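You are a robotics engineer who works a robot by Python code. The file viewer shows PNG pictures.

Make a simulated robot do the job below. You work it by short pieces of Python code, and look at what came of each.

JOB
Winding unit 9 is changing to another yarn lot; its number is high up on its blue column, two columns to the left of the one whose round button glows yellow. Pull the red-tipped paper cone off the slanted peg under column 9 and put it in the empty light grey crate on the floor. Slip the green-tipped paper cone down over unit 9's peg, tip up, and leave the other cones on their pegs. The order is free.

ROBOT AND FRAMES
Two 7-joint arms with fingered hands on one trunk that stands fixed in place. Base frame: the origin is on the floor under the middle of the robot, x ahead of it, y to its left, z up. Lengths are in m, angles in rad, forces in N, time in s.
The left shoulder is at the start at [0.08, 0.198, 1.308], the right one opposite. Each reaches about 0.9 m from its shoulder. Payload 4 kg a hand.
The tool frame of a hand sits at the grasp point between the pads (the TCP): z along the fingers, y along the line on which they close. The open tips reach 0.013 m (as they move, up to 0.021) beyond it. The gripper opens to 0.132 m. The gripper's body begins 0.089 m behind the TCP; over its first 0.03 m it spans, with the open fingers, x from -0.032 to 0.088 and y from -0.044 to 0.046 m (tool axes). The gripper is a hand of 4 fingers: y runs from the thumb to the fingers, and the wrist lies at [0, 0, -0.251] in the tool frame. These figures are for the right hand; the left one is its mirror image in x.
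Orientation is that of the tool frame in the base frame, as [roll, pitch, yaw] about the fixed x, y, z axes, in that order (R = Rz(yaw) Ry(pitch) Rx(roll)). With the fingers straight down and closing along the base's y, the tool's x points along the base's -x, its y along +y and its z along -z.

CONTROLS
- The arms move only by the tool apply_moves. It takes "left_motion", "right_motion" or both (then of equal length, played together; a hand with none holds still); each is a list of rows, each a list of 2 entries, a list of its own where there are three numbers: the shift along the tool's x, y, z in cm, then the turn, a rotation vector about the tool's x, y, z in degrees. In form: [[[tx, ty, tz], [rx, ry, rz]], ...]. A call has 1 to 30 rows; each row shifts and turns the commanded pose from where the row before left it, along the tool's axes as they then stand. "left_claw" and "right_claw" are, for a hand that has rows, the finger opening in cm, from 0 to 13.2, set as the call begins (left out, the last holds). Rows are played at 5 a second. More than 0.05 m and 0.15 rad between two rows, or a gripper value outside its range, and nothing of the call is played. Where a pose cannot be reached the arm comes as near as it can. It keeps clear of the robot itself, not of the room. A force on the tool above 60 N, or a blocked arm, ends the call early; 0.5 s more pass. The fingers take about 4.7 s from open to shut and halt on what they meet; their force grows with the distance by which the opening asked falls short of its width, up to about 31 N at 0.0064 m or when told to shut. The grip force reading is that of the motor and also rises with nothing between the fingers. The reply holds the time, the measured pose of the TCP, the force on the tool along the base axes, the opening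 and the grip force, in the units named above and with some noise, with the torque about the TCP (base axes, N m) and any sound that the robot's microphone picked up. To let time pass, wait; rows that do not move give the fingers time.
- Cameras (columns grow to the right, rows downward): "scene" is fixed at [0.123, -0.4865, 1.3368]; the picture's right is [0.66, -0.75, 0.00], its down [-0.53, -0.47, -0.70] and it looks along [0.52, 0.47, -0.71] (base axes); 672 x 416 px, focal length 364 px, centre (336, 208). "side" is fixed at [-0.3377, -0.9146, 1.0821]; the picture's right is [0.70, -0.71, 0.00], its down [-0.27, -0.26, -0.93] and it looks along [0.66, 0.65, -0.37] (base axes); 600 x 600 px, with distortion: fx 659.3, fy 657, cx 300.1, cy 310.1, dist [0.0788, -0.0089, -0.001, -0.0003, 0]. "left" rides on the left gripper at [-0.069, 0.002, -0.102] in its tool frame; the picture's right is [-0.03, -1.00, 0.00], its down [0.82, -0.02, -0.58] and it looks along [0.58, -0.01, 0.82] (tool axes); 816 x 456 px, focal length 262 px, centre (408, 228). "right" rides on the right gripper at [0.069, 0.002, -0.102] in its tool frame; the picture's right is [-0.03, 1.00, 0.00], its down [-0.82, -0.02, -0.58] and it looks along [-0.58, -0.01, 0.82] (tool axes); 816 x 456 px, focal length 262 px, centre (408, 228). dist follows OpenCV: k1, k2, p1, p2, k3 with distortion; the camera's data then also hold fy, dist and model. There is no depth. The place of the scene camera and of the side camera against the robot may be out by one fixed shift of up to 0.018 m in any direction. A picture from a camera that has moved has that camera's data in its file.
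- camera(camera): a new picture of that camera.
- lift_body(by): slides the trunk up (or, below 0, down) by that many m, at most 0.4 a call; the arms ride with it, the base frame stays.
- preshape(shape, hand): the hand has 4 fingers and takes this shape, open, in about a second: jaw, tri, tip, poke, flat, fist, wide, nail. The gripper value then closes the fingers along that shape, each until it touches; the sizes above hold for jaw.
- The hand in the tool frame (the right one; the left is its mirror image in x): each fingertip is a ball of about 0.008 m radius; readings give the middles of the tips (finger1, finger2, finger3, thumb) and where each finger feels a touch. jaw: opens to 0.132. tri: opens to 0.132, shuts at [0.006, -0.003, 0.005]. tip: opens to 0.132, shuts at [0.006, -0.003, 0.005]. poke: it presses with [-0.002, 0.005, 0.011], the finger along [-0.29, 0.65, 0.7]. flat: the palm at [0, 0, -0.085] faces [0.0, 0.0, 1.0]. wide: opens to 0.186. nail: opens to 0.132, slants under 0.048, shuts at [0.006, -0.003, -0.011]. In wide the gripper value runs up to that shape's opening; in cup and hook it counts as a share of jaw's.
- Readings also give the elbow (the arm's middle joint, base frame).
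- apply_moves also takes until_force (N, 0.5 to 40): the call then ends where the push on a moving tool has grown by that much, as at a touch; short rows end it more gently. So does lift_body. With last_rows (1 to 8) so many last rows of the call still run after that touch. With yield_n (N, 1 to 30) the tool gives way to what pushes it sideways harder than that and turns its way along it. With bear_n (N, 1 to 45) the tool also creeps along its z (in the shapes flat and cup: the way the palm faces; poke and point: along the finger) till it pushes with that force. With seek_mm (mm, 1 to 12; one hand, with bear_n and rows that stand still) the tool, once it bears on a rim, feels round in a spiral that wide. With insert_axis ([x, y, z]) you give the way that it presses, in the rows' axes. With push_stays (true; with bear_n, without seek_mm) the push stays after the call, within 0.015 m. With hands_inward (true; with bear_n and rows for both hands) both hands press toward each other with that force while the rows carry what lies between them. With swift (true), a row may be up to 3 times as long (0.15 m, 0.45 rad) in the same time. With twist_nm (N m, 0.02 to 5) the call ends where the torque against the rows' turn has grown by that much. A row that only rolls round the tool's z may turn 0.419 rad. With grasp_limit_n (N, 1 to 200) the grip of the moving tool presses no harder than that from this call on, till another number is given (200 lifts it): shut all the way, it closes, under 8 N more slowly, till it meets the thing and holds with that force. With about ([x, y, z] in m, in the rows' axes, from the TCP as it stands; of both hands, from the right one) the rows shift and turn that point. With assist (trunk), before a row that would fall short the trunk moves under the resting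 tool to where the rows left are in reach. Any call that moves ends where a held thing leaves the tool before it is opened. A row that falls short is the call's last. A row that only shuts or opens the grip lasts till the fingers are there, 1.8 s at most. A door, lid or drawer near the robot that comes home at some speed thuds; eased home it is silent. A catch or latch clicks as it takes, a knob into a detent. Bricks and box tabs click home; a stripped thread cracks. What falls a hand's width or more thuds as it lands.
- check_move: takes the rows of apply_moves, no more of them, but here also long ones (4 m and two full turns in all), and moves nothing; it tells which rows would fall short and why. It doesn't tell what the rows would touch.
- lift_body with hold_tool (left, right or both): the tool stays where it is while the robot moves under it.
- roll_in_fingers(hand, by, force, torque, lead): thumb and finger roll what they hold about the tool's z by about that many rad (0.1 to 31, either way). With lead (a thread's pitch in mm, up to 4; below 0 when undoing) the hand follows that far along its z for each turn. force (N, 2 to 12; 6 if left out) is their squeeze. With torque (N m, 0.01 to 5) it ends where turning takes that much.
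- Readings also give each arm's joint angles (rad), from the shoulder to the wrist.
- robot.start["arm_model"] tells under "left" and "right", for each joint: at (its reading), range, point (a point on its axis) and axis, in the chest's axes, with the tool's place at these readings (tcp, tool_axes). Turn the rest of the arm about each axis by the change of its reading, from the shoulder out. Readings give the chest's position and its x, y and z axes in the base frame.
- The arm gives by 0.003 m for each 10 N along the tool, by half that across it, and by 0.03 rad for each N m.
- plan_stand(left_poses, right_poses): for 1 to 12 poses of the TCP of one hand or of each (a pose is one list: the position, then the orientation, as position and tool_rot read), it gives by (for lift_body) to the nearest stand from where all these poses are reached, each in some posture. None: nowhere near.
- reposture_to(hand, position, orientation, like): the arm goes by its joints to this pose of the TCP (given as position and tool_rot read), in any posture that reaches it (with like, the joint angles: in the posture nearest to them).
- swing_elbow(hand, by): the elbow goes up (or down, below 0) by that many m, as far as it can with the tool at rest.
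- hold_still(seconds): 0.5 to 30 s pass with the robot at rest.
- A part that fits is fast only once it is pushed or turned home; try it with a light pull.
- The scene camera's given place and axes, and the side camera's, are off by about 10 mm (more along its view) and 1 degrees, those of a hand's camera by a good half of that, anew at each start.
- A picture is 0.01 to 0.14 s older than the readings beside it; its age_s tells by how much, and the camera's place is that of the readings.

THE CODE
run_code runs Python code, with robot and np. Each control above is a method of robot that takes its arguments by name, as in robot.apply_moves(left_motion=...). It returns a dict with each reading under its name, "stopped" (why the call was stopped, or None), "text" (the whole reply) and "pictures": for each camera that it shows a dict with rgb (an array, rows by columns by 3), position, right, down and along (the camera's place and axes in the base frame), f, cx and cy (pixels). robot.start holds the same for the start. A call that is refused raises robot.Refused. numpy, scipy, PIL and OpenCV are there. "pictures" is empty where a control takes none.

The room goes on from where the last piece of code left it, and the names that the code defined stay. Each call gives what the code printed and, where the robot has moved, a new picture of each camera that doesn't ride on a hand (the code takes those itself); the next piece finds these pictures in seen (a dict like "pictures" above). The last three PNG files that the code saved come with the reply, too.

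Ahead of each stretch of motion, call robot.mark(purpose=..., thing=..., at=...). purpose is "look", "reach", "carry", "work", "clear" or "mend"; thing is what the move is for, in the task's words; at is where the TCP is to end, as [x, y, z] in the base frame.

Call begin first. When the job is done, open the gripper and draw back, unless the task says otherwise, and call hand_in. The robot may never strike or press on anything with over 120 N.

Request:
begin()

```text
The code runs in /workdir/runs/start0.
time: 0.0
left_position: [0.3057, 0.0852, 0.9602]
left_tool_rot: [3.14, -0.001, 3.141]
left_contact_force: [-0.3, 0.1, 0.5]
left_torque: [0.0, 0.03, 0.02]
left_gripper_width: 0.1319
left_gripper_force: 0.1
left_shape: jaw
left_fingertips: [[-0.0187, 0.0739, 0.0047], [0.0183, 0.074, 0.0048], [0.0177, -0.0746, 0.0047], [-0.0173, -0.0741, 0.0059]]
left_joint angles: [-0.464, -1.126, 1.646, 1.513, 1.937, 2.763, -2.313]
left_elbow: [0.0459, 0.2143, 1.1045]
right_position: [0.3638, -0.1375, 0.9345]
right_tool_rot: [-3.14, 0.001, -3.14]
right_contact_force: [-0.7, 0.4, 0.6]
right_torque: [-0.01, -0.01, -0.02]
right_gripper_width: 0.1319
right_gripper_force: 0.0
right_shape: jaw
right_fingertips: [[0.0177, 0.0738, 0.0044], [-0.0178, 0.0737, 0.0044], [-0.0178, -0.0739, 0.0055], [0.0182, -0.0738, 0.0052]]
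right_joint angles: [-0.206, -0.817, 1.415, 1.463, 1.848, 2.861, 0.483]
right_elbow: [0.08, -0.1983, 1.0753]
trunk travel left (down, up): [-0.717, 0.123]
chest position: [0.0021, 0.0, 1.3073]
chest axes: [[1.0, 0.0, -0.0007], [0.0, 1.0, 0.0], [0.0007, 0.0, 1.0]]
at 0 s; pictures: scene, side
```

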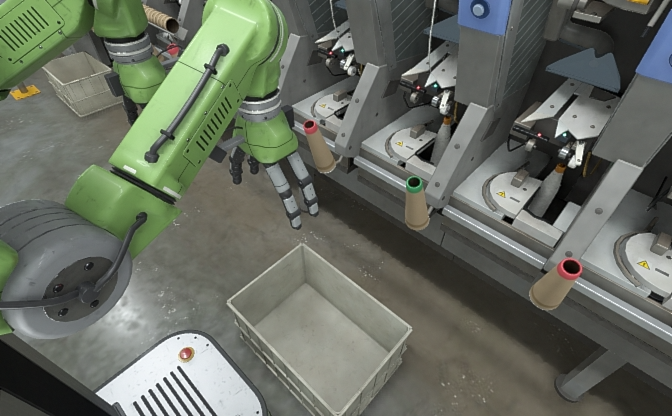

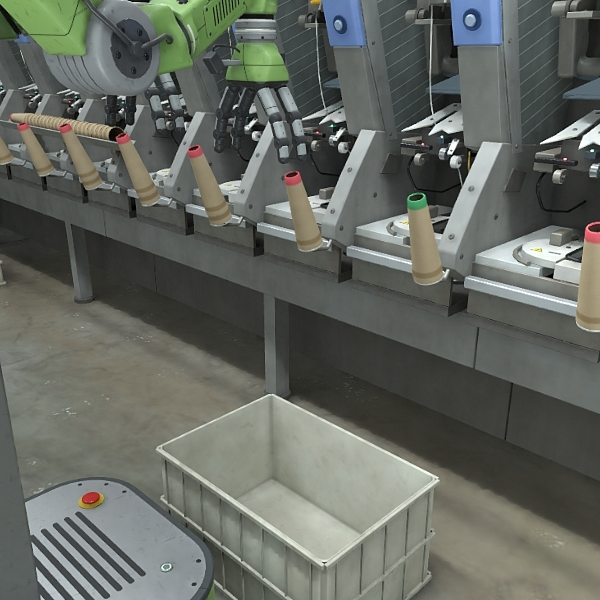

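```python
from PIL import Image
import json
print(robot.start.keys())
print(robot.start['arm_model'])
P={}
for c in ['scene','side','left','right']:
    r=robot.camera(camera=c)
    p=r['pictures'][c]; P[c]=p
    print(c,{k:v for k,v in p.items() if k!='rgb'})
Image.fromarray(P['left']['rgb']).resize((1632,912),Image.LANCZOS).save('l.png')
Image.fromarray(P['right']['rgb']).resize((1632,912),Image.LANCZOS).save('r.png')
Image.fromarray(P['side']['rgb']).resize((1500,1500),Image.LANCZOS).save('s.png')
```

```text
dict_keys(['stopped', 'text', 'time', 'left_position', 'left_tool_rot', 'left_contact_force', 'left_torque', 'left_gripper_width', 'left_gripper_force', 'left_shape', 'left_fingertips', 'left_joint angles', 'left_elbow', 'right_position', 'right_tool_rot', 'right_contact_force', 'right_torque', 'right_gripper_width', 'right_gripper_force', 'right_shape', 'right_fingertips', 'right_joint angles', 'right_elbow', 'trunk travel left (down, up)', 'chest position', 'chest axes', 'pictures', 'arm_model'])
{'left': {'at': [-0.46356, -1.12556, 1.64585, 1.51355, 1.93644, 2.76321, -2.31239], 'range': [[-1.8675, 1.8675], [-1.15192, 2.16421], [-0.45379, 1.65806], [0.03491, 2.56563], [-2.86234, 2.86234], [-2.86234, 2.86234], [-3.00197, 3.00197]], 'point': [[0.079, 0.1975, 0.1002], [0.0791, 0.1975, 0.0002], [-0.0564, 0.2653, -0.0722], [0.0463, 0.214, -0.2], [0.1388, 0.1677, -0.1885], [0.3048, 0.0847, -0.0957], [0.3048, 0.0847, -0.1657]], 'axis': [[-0.0007, 0.0, 1.0], [-0.4472, -0.8945, -0.0003], [-0.4472, -0.8945, -0.0003], [-0.4472, -0.8945, -0.0003], [-0.8, 0.4001, -0.4472], [-0.5852, 0.6386, 0.4997], [-0.0007, 0.0001, 1.0]], 'slides': [False, False, False, False, False, False, False], 'tcp': [0.305, 0.0847, -0.3471], 'tool_axes': [[-1.0, -0.0001, -0.0007], [-0.0001, 1.0, -0.0001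], [0.0007, -0.0001, -1.0]]}, 'right': {'at': [-0.20647, -0.81647, 1.41494, 1.46276, 1.84743, 2.8599, 0.48328], 'range': [[-1.8675, 1.8675], [-1.15192, 2.16421], [-0.45379, 1.65806], [0.03491, 2.56563], [-2.86234, 2.86234], [-2.86234, 2.86234], [-3.00197, 3.00197]], 'point': [[0.079, -0.1975, 0.1002], [0.0791, -0.1975, 0.0002], [-0.0406, -0.2226, -0.1149], [0.0812, -0.1971, -0.2333], [0.1821, -0.176, -0.219], [0.3612, -0.1385, -0.1212], [0.3613, -0.1384, -0.1912]], 'axis': [[0.0007, 0.0, -1.0], [0.205, -0.9788, 0.0002], [0.205, -0.9788, 0.0002], [0.205, -0.9788, 0.0002], [0.8631, 0.1808, 0.4716], [0.7677, 0.4024, -0.4987], [0.0015, 0.0006, -1.0]], 'slides': [False, False, False, False, False, False, False], 'tcp': [0.3616, -0.1383, -0.3725], 'tool_axes': [[-1.0, 0.0003, -0.0015], [0.0003, 1.0, 0.0006], [0.0015, 0.0006, -1.0]]}}
scene {'position': array([ 0.123 , -0.4865,  1.3368]), 'right': array([ 0.6646, -0.7472,  0.    ]), 'down': array([-0.5338, -0.4748, -0.6998]), 'along': array([ 0.5229,  0.4651, -0.7144]), 'f': 363.8, 'cx': 336.0, 'cy': 208.0, 'age_s': 0.122}
side {'position': array([-0.3377, -0.9146,  1.0821]), 'right': array([ 0.6997, -0.7144,  0.    ]), 'down': array([-0.266 , -0.2605, -0.9281]), 'along': array([ 0.6631,  0.6494, -0.3723]), 'f': 659.3, 'cx': 300.1, 'cy': 310.1, 'fy': 657.0, 'dist': array([ 0.0788, -0.0089, -0.001 , -0.0003,  0.    ]), 'model': 'radial', 'age_s': 0.109}
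left {'position': array([0.3759, 0.0867, 1.0617]), 'right': array([ 2.480e-02, -9.997e-01, -1.000e-04]), 'down': array([-0.8156, -0.0203,  0.5783]), 'along': array([-0.5782, -0.0142, -0.8158]), 'f': 261.9, 'cx': 408.0, 'cy': 228.0, 'age_s': 0.107}
right {'position': array([ 0.2939, -0.1365,  1.0362]), 'right': array([2.490e-02, 9.997e-01, 6.000e-04]), 'down': array([ 0.8171, -0.0206,  0.5762]), 'along': array([ 0.576 , -0.0139, -0.8174]), 'f': 261.9, 'cx': 408.0, 'cy': 228.0, 'age_s': 0.134}
at 0 s; pictures: l.png, r.png, s.png
```

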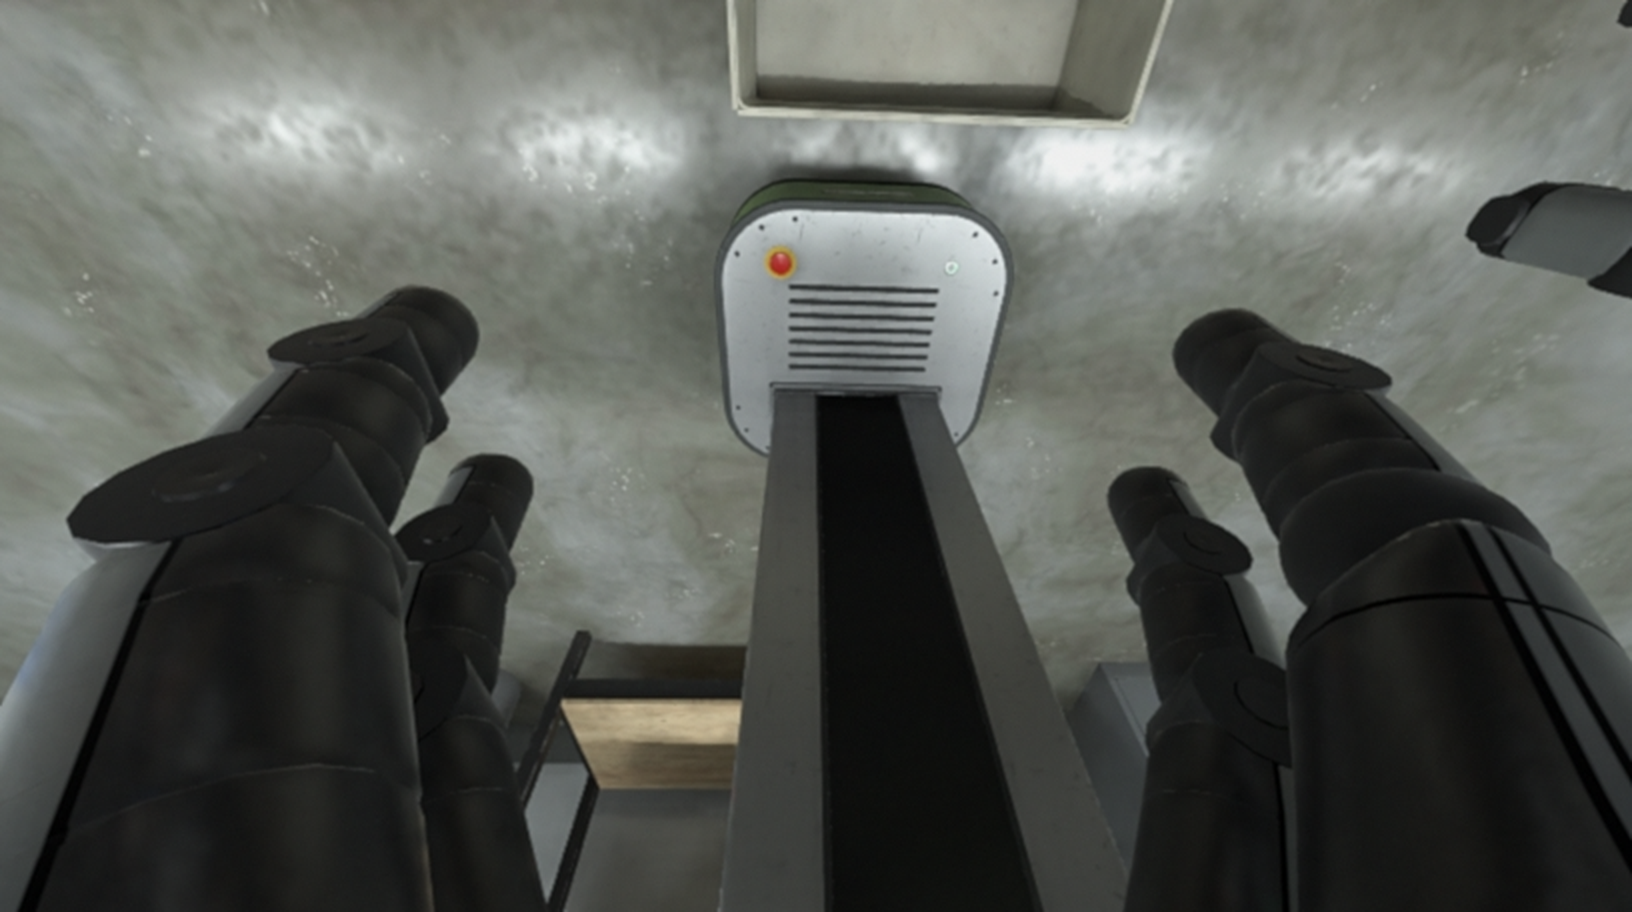

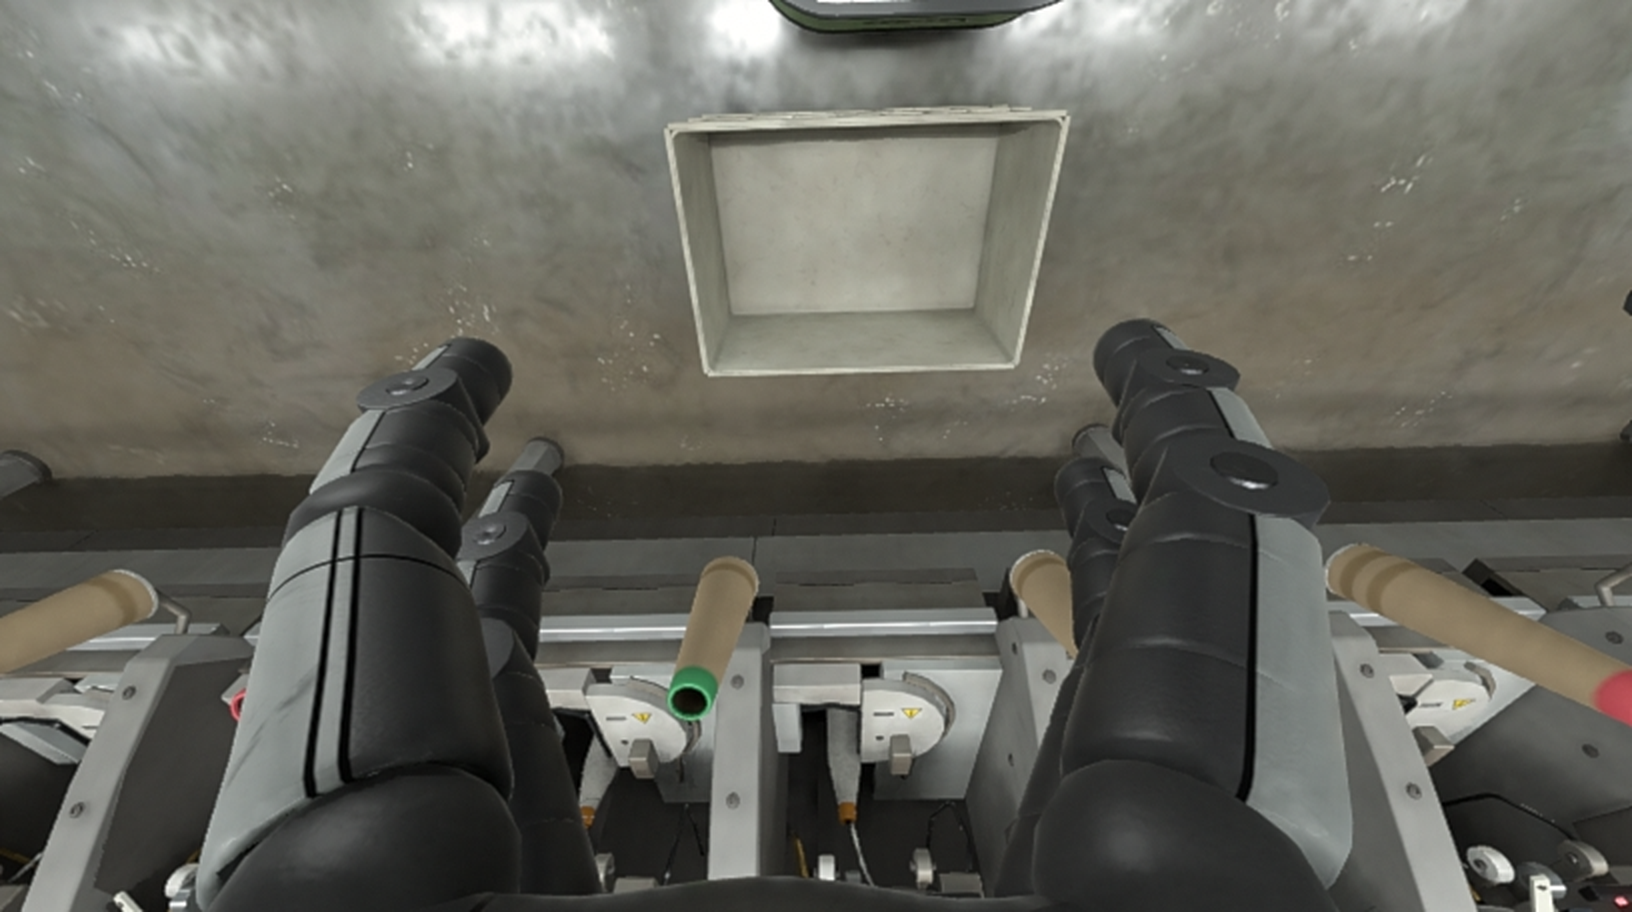

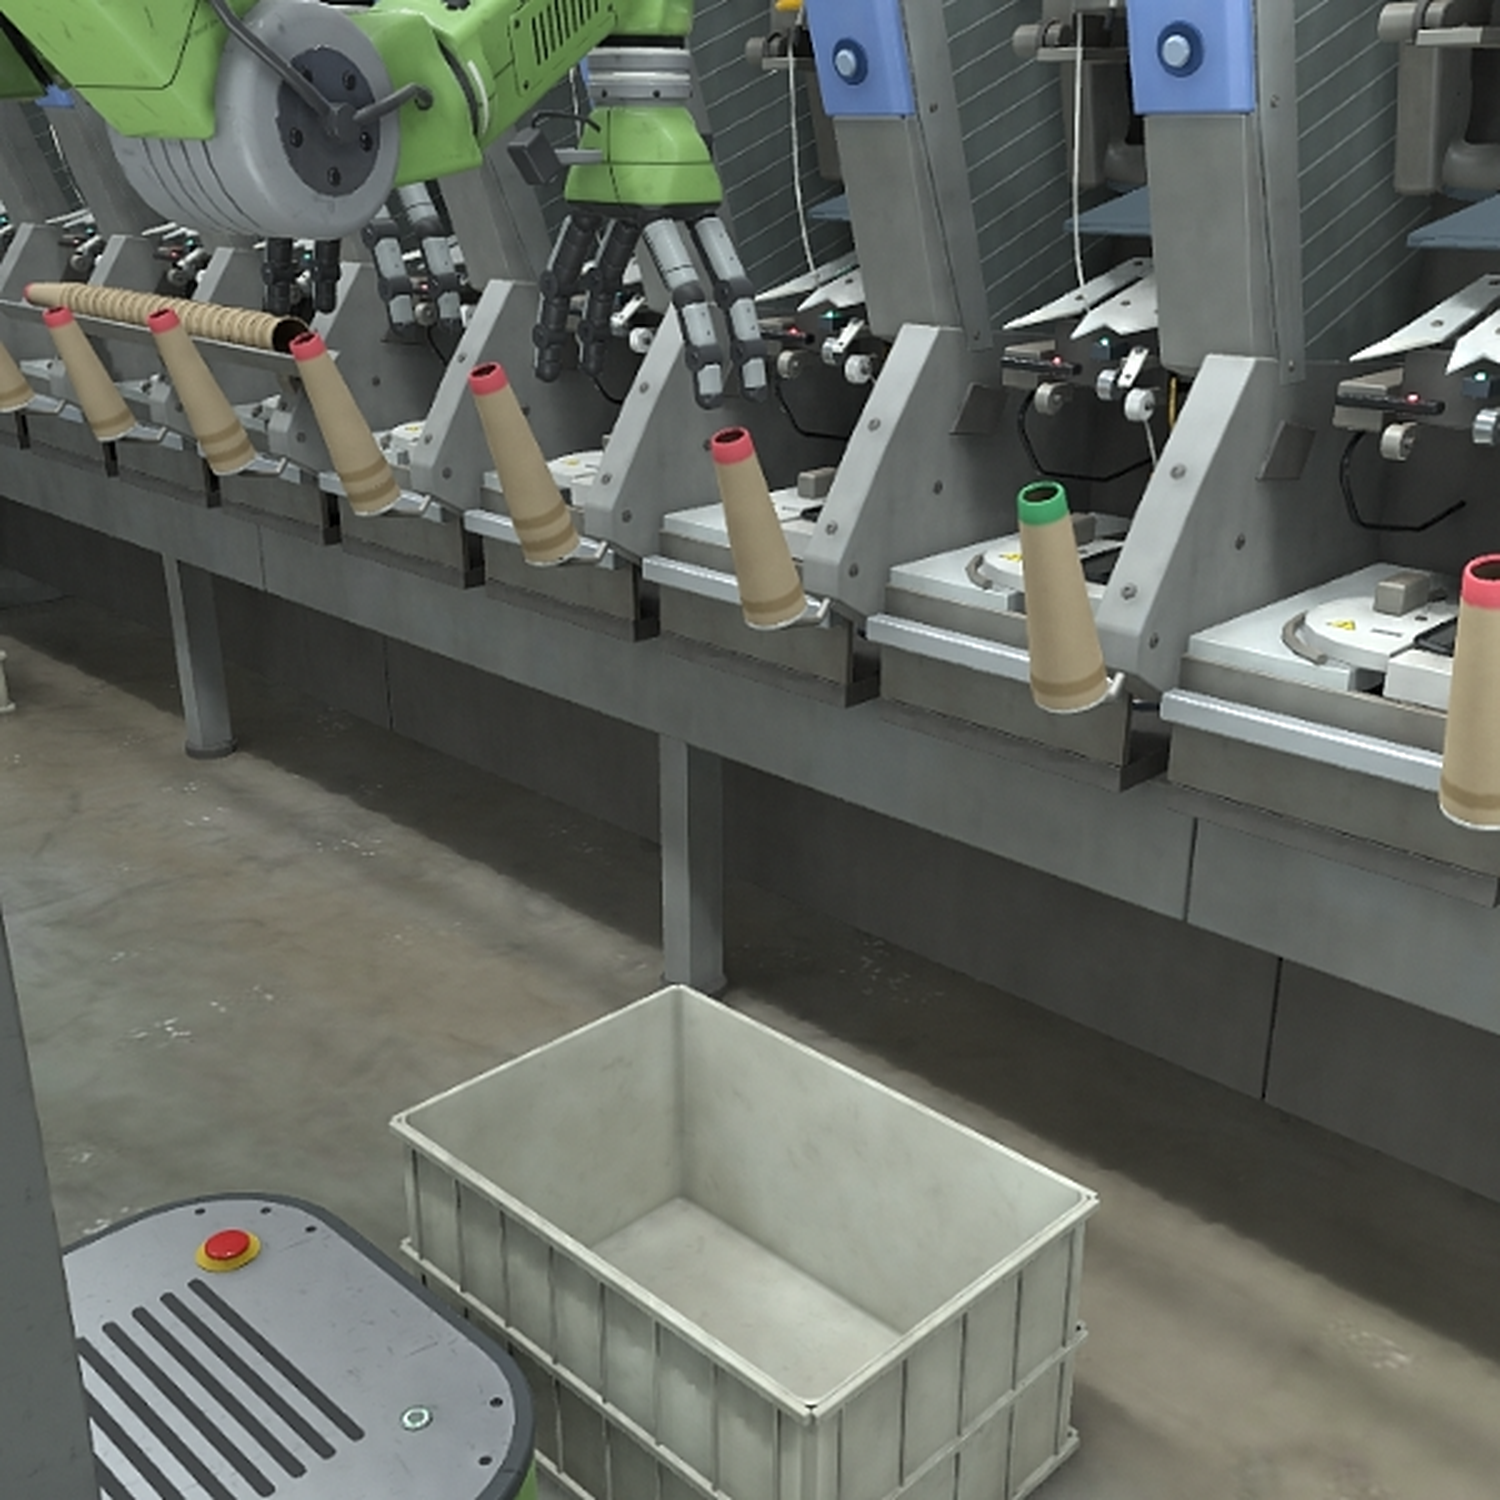

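```python
import cv2
from scipy.spatial.transform import Rotation as Rot
def ray(p,u,v):
    if 'dist' in p:
        K=np.array([[p['f'],0,p['cx']],[0,p['fy'],p['cy']],[0,0,1]])
        x,y=cv2.undistortPoints(np.array([[[u,v]]],float),K,np.array(p['dist'],float))[0,0]
    else:
        x=(u-p['cx'])/p['f']; y=(v-p['cy'])/p['f']
    d=x*np.array(p['right'])+y*np.array(p['down'])+np.array(p['along'])
    return np.array(p['position']),d/np.linalg.norm(d)
def proj(p,X):
    d=np.array(X)-p['position']; x=d@p['right'];y=d@p['down'];z=d@p['along']
    x/=z;y/=z
    if 'dist' in p:
        k1,k2,p1,p2,k3=p['dist'];r2=x*x+y*y;s=1+k1*r2+k2*r2*r2+k3*r2**3
        x,y=x*s+2*p1*x*y+p2*(r2+2*x*x),y*s+p1*(r2+2*y*y)+2*p2*x*y
        return np.array([p['cx']+p['f']*x,p['cy']+p['fy']*y])
    return np.array([p['cx']+p['f']*x,p['cy']+p['f']*y])
def tri(obs):
    A=np.zeros((3,3));b=np.zeros(3);rs=[ray(*o) for o in obs]
    for o,d in rs:
        M=np.eye(3)-np.outer(d,d);A+=M;b+=M@o
    X=np.linalg.solve(A,b)
    return X,[float(np.linalg.norm(np.cross(X-o,d))) for o,d in rs]
def crop(p,box,s,name):
    im=Image.fromarray(p['rgb']).crop(box); im=im.resize((im.width*s,im.height*s),Image.BICUBIC); im.save(name); return im
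Image.fromarray(P['scene']['rgb']).resize((672*3,416*3),Image.LANCZOS).save('sc.png')
crop(P['side'],(0,0,300,200),5,'s1.png')
```

```text
at 0 s; pictures: s1.png
```

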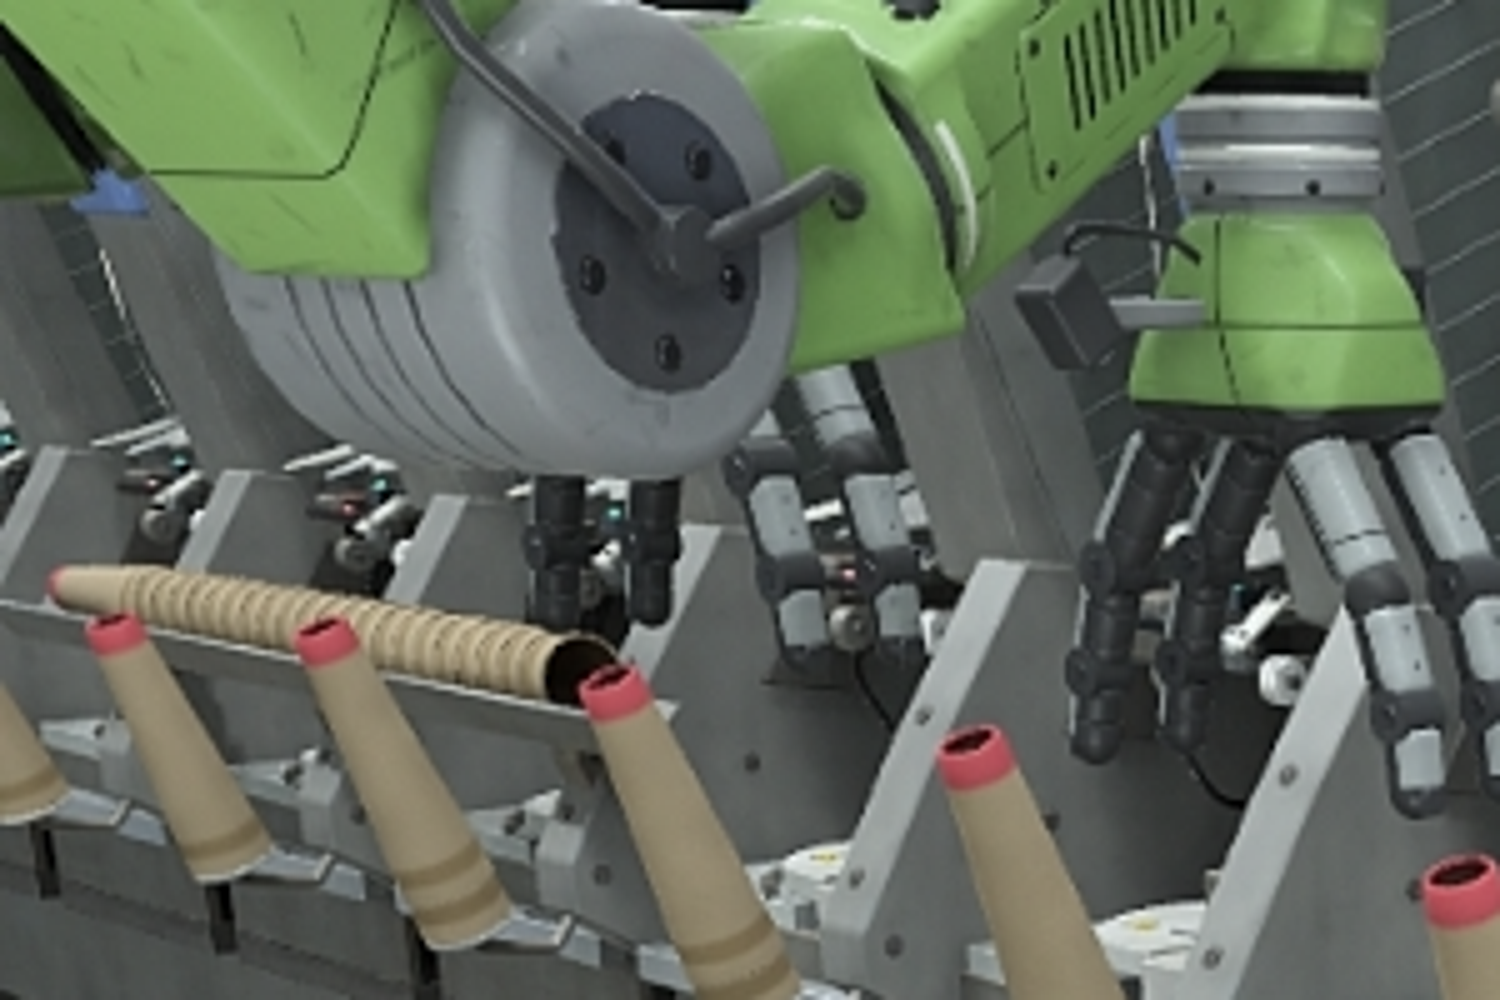

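View /workdir/runs/start0/sc.png

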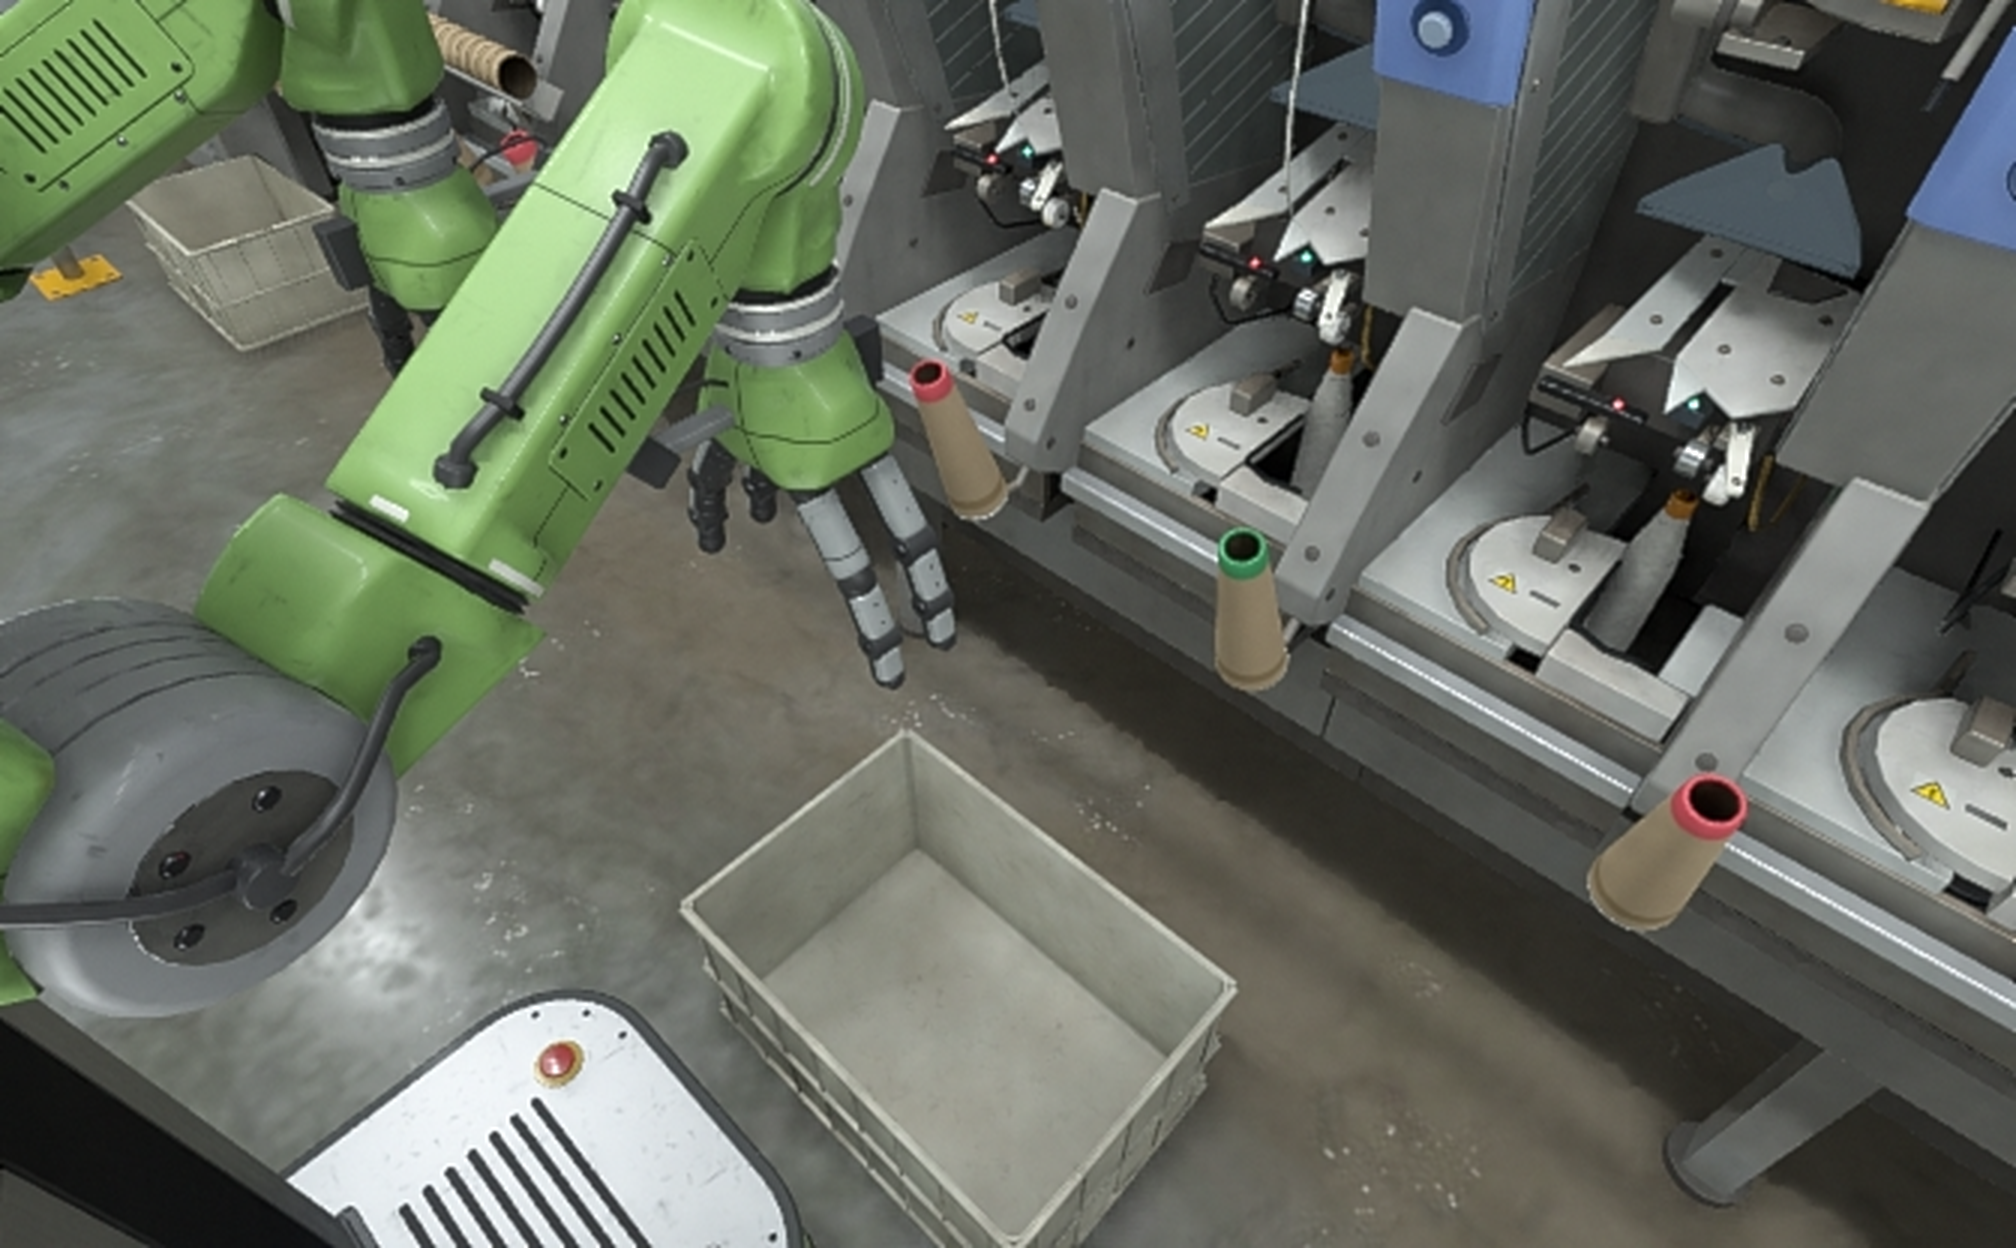

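```python
from PIL import ImageDraw
def gcrop(p,box,s,step=10,pts=None):
    im=Image.fromarray(p['rgb']).crop(box); im=im.resize((im.width*s,im.height*s),Image.BICUBIC)
    d=ImageDraw.Draw(im)
    for x in range((box[0]//step+1)*step,box[2],step):
        X=(x-box[0]+.5)*s; d.line([(X,0),(X,8)],fill='yellow'); d.text((X+2,8),str(x),fill='yellow')
    for y in range((box[1]//step+1)*step,box[3],step):
        Y=(y-box[1]+.5)*s; d.line([(0,Y),(8,Y)],fill='yellow'); d.text((10,Y-4),str(y),fill='yellow')
    if pts is not None:
        for u,v in pts:
            X=(u-box[0]+.5)*s;Y=(v-box[1]+.5)*s; d.ellipse([X-1.2,Y-1.2,X+1.2,Y+1.2],fill='cyan')
    return im
def mont(ims,name):
    W=sum(i.width for i in ims);H=max(i.height for i in ims)
    m=Image.new('RGB',(W,H));x=0
    for i in ims: m.paste(i,(x,0));x+=i.width
    m.save(name)
mont([gcrop(P['side'],(270,160,350,270),8),gcrop(P['side'],(390,185,470,295),8)],'a.png')
mont([gcrop(P['scene'],(295,110,355,185),10),gcrop(P['scene'],(390,165,450,240),10),gcrop(P['scene'],(630,20,672,95),10)],'b.png')
mont([gcrop(P['right'],(320,265,400,375),8),gcrop(P['right'],(490,265,570,375),8)],'c.png')
```

```text
at 0 s; pictures: a.png, b.png, c.png
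```

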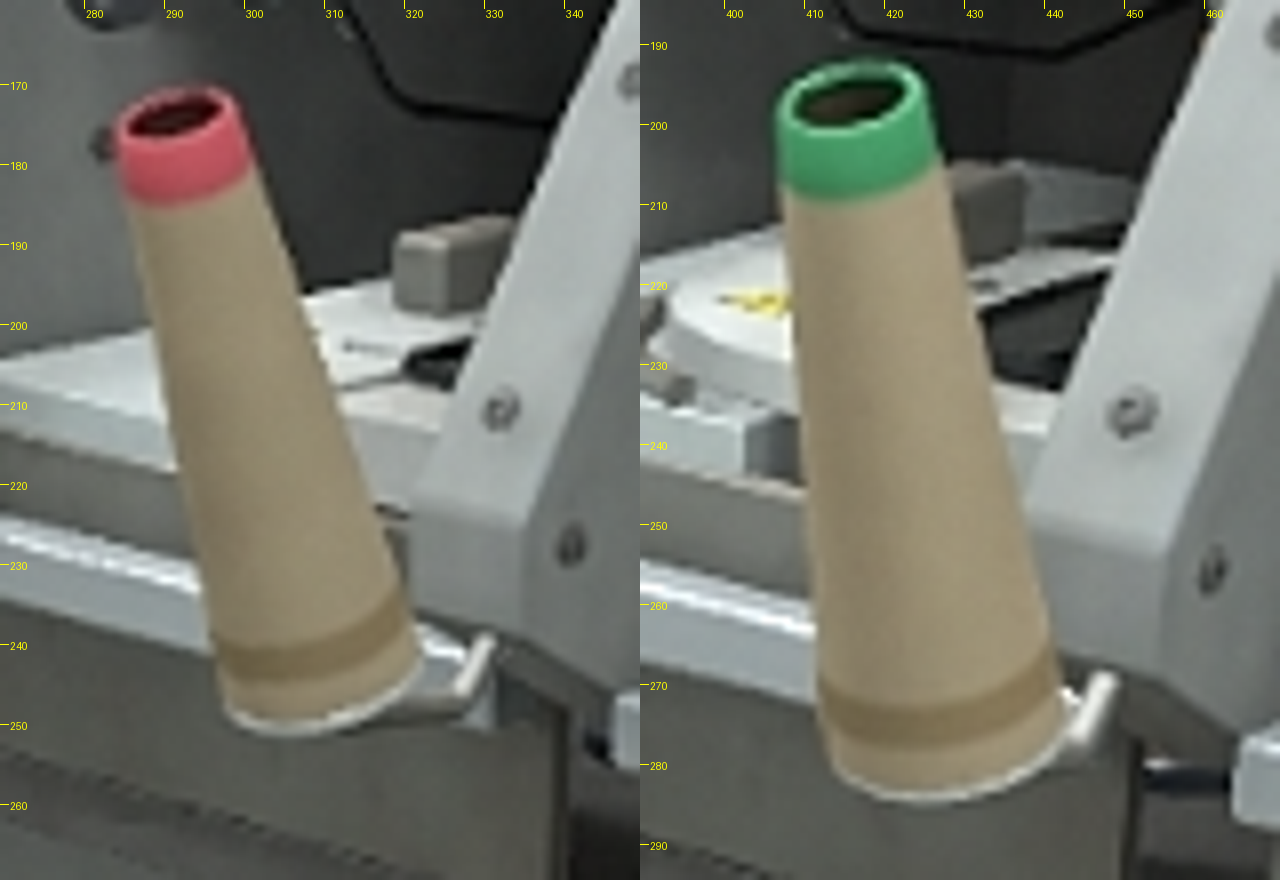

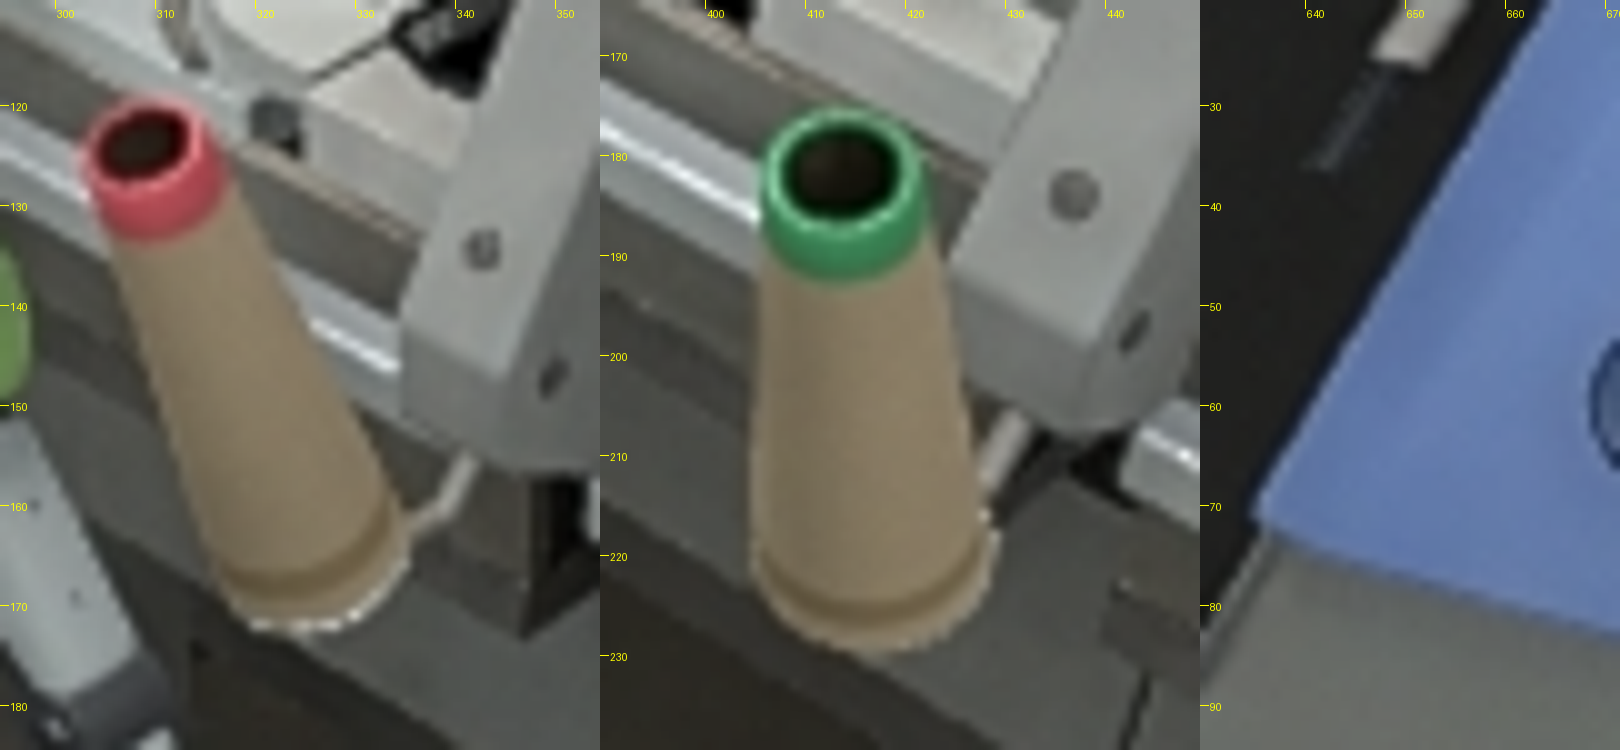

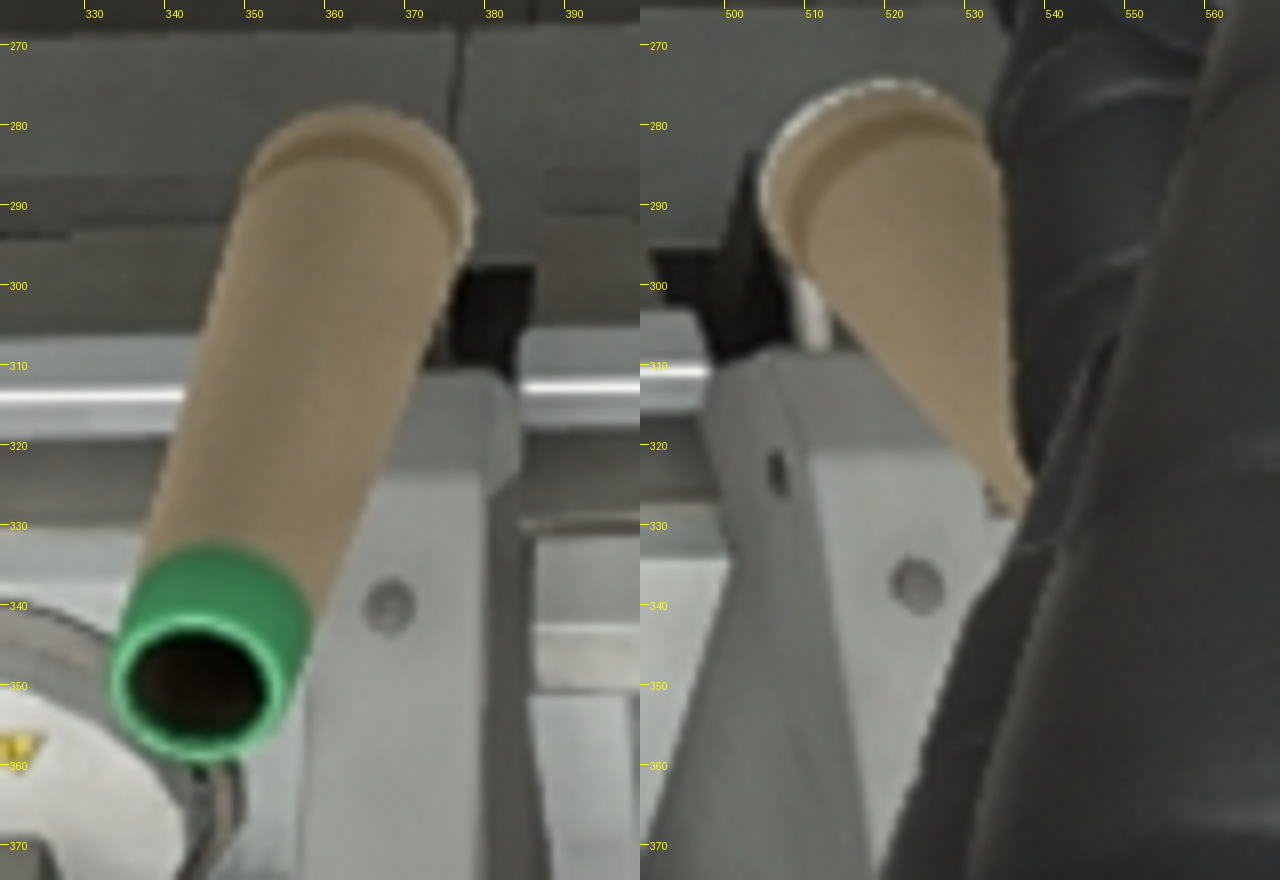

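```python
np.set_printoptions(precision=4,suppress=True)
S,C,Rr,L=P['side'],P['scene'],P['right'],P['left']
pts={
'gtip':[(S,415.6,196.6),(C,413.5,181.5),(Rr,344,350)],
'gbase':[(S,427.8,276.3),(C,416.8,219.5),(Rr,364,290)],
'rtip':[(S,291,174),(C,308.7,123.8)],
'rbase':[(S,309.6,244.5),(C,325.2,164.5),(Rr,519.5,287)],
'r2tip':[(S,597,227.5),(C,571,266.7)],
'crFL':[(S,271.5,394.5),(C,302,243.5),(Rr,509,183)],
'crFR':[(S,439,478.5),(C,412,329),(Rr,352.5,187.5)],
'crNL':[(S,156,448.5),(C,227,302.5),(Rr,535,56),(L,366.5,57)],
'crNR':[(S,324,566.5),(Rr,332.5,62.5),(L,566,63)],
'crFLb':[(S,272.5,479.5),(C,305.5,282.5),(Rr,487,154)],
'btn':[(S,470.5,19.5),(C,478,9.5)],
'bolt_g':[(S,451,236),(C,436.8,184),(Rr,368,340.2)],
'bolt_r':[(S,332,210.7),(C,342.7,134.3),(Rr,524,337.6)],
'bolt_g2':[(S,470.7,188),(C,456.7,146),(Rr,366,399.7)],
}
X={}
for k,o in pts.items():
    X[k],e=tri(o);print(k,X[k],np.array(e))
for a,b in(('gtip','gbase'),('rtip','rbase')):
    d=X[a]-X[b];print(d,np.linalg.norm(d),d/np.linalg.norm(d))
```

```text
gtip [ 0.6533 -0.2338  0.831 ] [0.0031 0.0065 0.0041]
gbase [ 0.7133 -0.2343  0.6652] [0.0035 0.007  0.0045]
rtip [0.6753 0.1014 0.8239] [0.0025 0.0025]
rbase [0.7249 0.0929 0.6582] [0.0019 0.0063 0.0058]
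r2tip [ 0.664  -0.5479  0.8233] [0.0036 0.0036]
crFL [0.686  0.1913 0.2433] [0.0012 0.0075 0.0064]
crFR [ 0.6739 -0.3219  0.2568] [0.0041 0.0076 0.0059]
crNL [0.338  0.1923 0.2473] [0.0035 0.0118 0.0131 0.0044]
crNR [ 0.3326 -0.3252  0.2533] [0.0072 0.0049 0.0097]
crFLb [ 0.6755  0.181  -0.0077] [0.0027 0.0094 0.007 ]
btn [ 0.8313 -0.2023  1.1181] [0.0013 0.0013]
bolt_g [ 0.7943 -0.2284  0.7281] [0.0025 0.0053 0.0034]
bolt_r [0.8063 0.0972 0.7224] [0.0028 0.0046 0.0042]
bolt_g2 [ 0.8508 -0.2289  0.8155] [0.0018 0.0032 0.002 ]
[-0.06    0.0005  0.1658] 0.17636699414195794 [-0.3404  0.003   0.9403]
[-0.0496  0.0085  0.1656] 0.17309671717638078 [-0.2868  0.049   0.9567]
at 0 s; pictures: none, as the robot has not moved
```

```python
from scipy.spatial.transform import Slerp
from scipy.interpolate import CubicSpline
R0=np.array([[-1,0,0],[0,1,0],[0,0,-1.]])
def Rp(deg,yaw=0,roll=0):
    # fingers down, pitched forward by deg; roll about the tool's z; yaw about base z
    return Rot.from_euler('z',yaw,degrees=True).as_matrix()@Rot.from_euler('y',-deg,degrees=True).as_matrix()@R0@Rot.from_euler('z',roll,degrees=True).as_matrix()
def state(n=3):
    rs=[robot.camera(camera='scene') for _ in range(n)]
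    out={'r':rs[-1]}
    for h in('left','right'):
        out[h]=(np.mean([r[h+'_position'] for r in rs],0),Rot.from_euler('xyz',[r[h+'_tool_rot'] for r in rs]).mean().as_matrix())
    return out
def rows_from(poses):
    rows=[]
    for (p0,Ra),(p1,Rb) in zip(poses[:-1],poses[1:]):
        rows.append([(Ra.T@(np.array(p1)-p0)*100).tolist(),np.degrees(Rot.from_matrix(Ra.T@Rb).as_rotvec()).tolist()])
    return rows
def ease(n):
    t=np.linspace(0,1,n+1); return 0.35*t+0.65*(3*t*t-2*t**3)
def bez(ctrl,Ra,Rb,n,rs=(0,1)):
    from math import comb
    ctrl=np.array(ctrl,float);k=len(ctrl)-1
    u=np.linspace(0,1,400); B=sum(comb(k,i)*(u**i*(1-u)**(k-i))[:,None]*ctrl[i] for i in range(k+1))
    s=np.r_[0,np.cumsum(np.linalg.norm(np.diff(B,axis=0),axis=1))]+1e-9*u; s/=s[-1]
    e=ease(n); sl=Slerp([0,1],Rot.from_matrix([Ra,Rb]))
    return [(np.array([np.interp(t,s,B[:,j]) for j in range(3)]),sl(np.clip((t-rs[0])/(rs[1]-rs[0]),0,1)).as_matrix()) for t in e]
def mx(rows): return max(np.linalg.norm(r[0]) for r in rows),max(np.linalg.norm(r[1]) for r in rows),len(rows)
def pose6(p,R): return list(map(float,p))+Rot.from_matrix(R).as_euler('xyz').tolist()
def show(r,h):
    print('t',r['time'],'stopped',r['stopped'])
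    for k in r:
        if k.startswith(h) or k.startswith('trunk') or 'sound' in k: print(' ',k,r[k])
st=state()
print(st['left'],st['right'])
pth=bez([st['right'][0],[0.49,-0.225,1.04]],st['right'][1],Rp(58),10)
rows=rows_from(pth);print(mx(rows))
print(robot.check_move(right_motion=rows)['text'])
ax=np.array([-np.sin(np.radians(19)),0,np.cos(np.radians(19))])
rt=np.array([0.667,0.095,0.826]);gt=np.array([0.657,-0.233,0.829])
print(robot.plan_stand(left_poses=[pose6(rt-0.04*ax,Rp(19)),pose6(rt+0.14*ax,Rp(19))])['text'])
print(robot.plan_stand(left_poses=[pose6([0.48,0.04,0.135],Rp(0))])['text'])
print(robot.plan_stand(right_poses=[pose6(t+d*ax,Rp(19)) for t in(rt,gt) for d in(-0.04,0.14)])['text'])
```

```text
Traceback (most recent call last):
  File "code5", line 34, in <module>
    st=state()
  File "code5", line 12, in state
    out[h]=(np.mean([r[h+'_position'] for r in rs],0),Rot.from_euler('xyz',[r[h+'_tool_rot'] for r in rs]).mean().as_matrix())
                     ~^^^^^^^^^^^^^^^
KeyError: 'left_position'
at 0 s; pictures: none, as the robot has not moved
```

```python
def meas(r,h): return (np.array(r[h+'_position']),Rot.from_euler('xyz',r[h+'_tool_rot']).as_matrix())
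cmd={h:(meas(robot.start,h)[0],R0.copy()) for h in('left','right')}
pth=bez([cmd['right'][0],[0.49,-0.225,1.04]],cmd['right'][1],Rp(58),10)
rows=rows_from(pth);print(mx(rows))
print(robot.check_move(right_motion=rows))
ax=np.array([-np.sin(np.radians(19)),0,np.cos(np.radians(19))])
rt=np.array([0.667,0.095,0.826]);gt=np.array([0.657,-0.233,0.829])
print(robot.plan_stand(left_poses=[pose6(rt-0.04*ax,Rp(19)),pose6(rt+0.14*ax,Rp(19))])['text'])
print(robot.plan_stand(left_poses=[pose6([0.48,0.04,0.135],Rp(0))])['text'])
print(robot.plan_stand(right_poses=[pose6(t+d*ax,Rp(19)) for t in(rt,gt) for d in(-0.04,0.14)])['text'])
```

```text
(np.float64(2.4444408561337676), np.float64(7.609600000000005), 10)
{'stopped': None, 'text': 'every row is in reach\nright fingertips at the last pose, as now bent (base frame): [[0.483, -0.152, 1.023], [0.502, -0.152, 1.053], [0.502, -0.3, 1.053], [0.483, -0.3, 1.023]]', 'every row is in reach': '', 'right fingertips at the last pose, as now bent (base frame)': [[0.483, -0.152, 1.023], [0.502, -0.152, 1.053], [0.502, -0.3, 1.053], [0.483, -0.3, 1.023]], 'pictures': {}}
by: -0.2
by: -0.7
by: -0.2
at 0 s; pictures: scene, side
```

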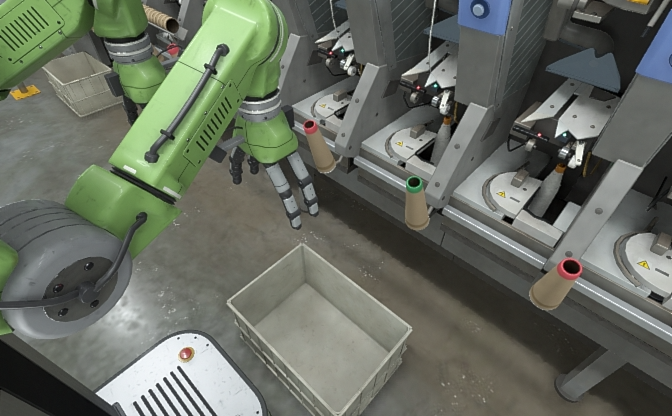

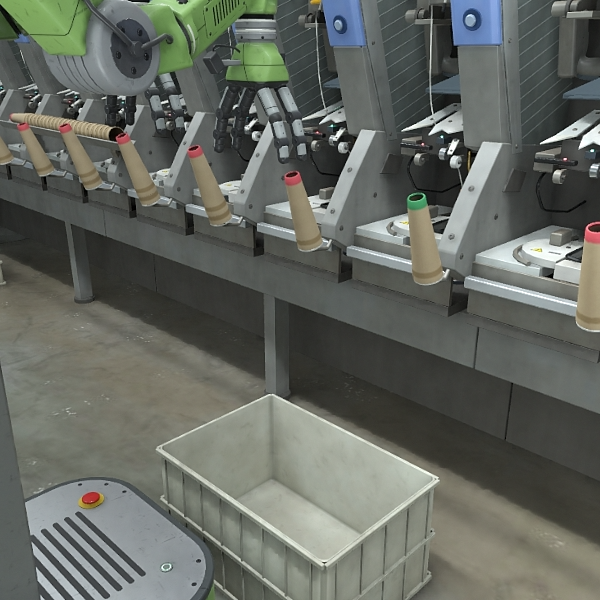

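```python
CAM={}
for h in('left','right'):
    p0,Ra=meas(robot.start,h);p=P[h]
    CAM[h]=(Ra.T@(p['position']-p0),Ra.T@np.array([p['right'],p['down'],p['along']]).T)
print(CAM)
def vcam(h,p,R):
    t,M=CAM[h];A=R@M
    return dict(position=np.array(p)+R@t,right=A[:,0],down=A[:,1],along=A[:,2],f=261.9,cx=408,cy=228)
ims=[]
for pos,R in(([0.49,-0.225,1.04],Rp(58)),([0.47,-0.2,1.04],Rp(75)),([0.48,-0.2,1.05],Rp(65,25)),([0.5,-0.22,1.08],Rp(75))):
    im=Image.fromarray(Rr['rgb']);d=ImageDraw.Draw(im);v=vcam('right',pos,R)
    for y,c in((-0.86,'orange'),(-0.535,'yellow'),(-0.21,'lime'),(0.115,'red'),(0.44,'magenta')):
        for z in(1.118,1.3,1.4,1.5,1.6):
            u,w=proj(v,[0.83-(z-1.118)*0.2,y,z]);d.ellipse([u-3,w-3,u+3,w+3],fill=c)
    ims.append(im)
m=Image.new('RGB',(1632,912))
for i,im in enumerate(ims): m.paste(im,(816*(i%2),456*(i//2)))
m.save('a.png')
```

```text
{'left': (array([-0.0701,  0.0017, -0.1016]), array([[-0.0254,  0.8162,  0.5774],
       [-0.9997, -0.0199, -0.0158],
       [-0.0015, -0.5775,  0.8164]])), 'right': (array([ 0.0698,  0.0009, -0.1018]), array([[-0.0265, -0.8176, -0.5752],
       [ 0.9997, -0.0228, -0.0135],
       [-0.0022, -0.5753,  0.818 ]]))}
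at 0 s; pictures: a.png
```

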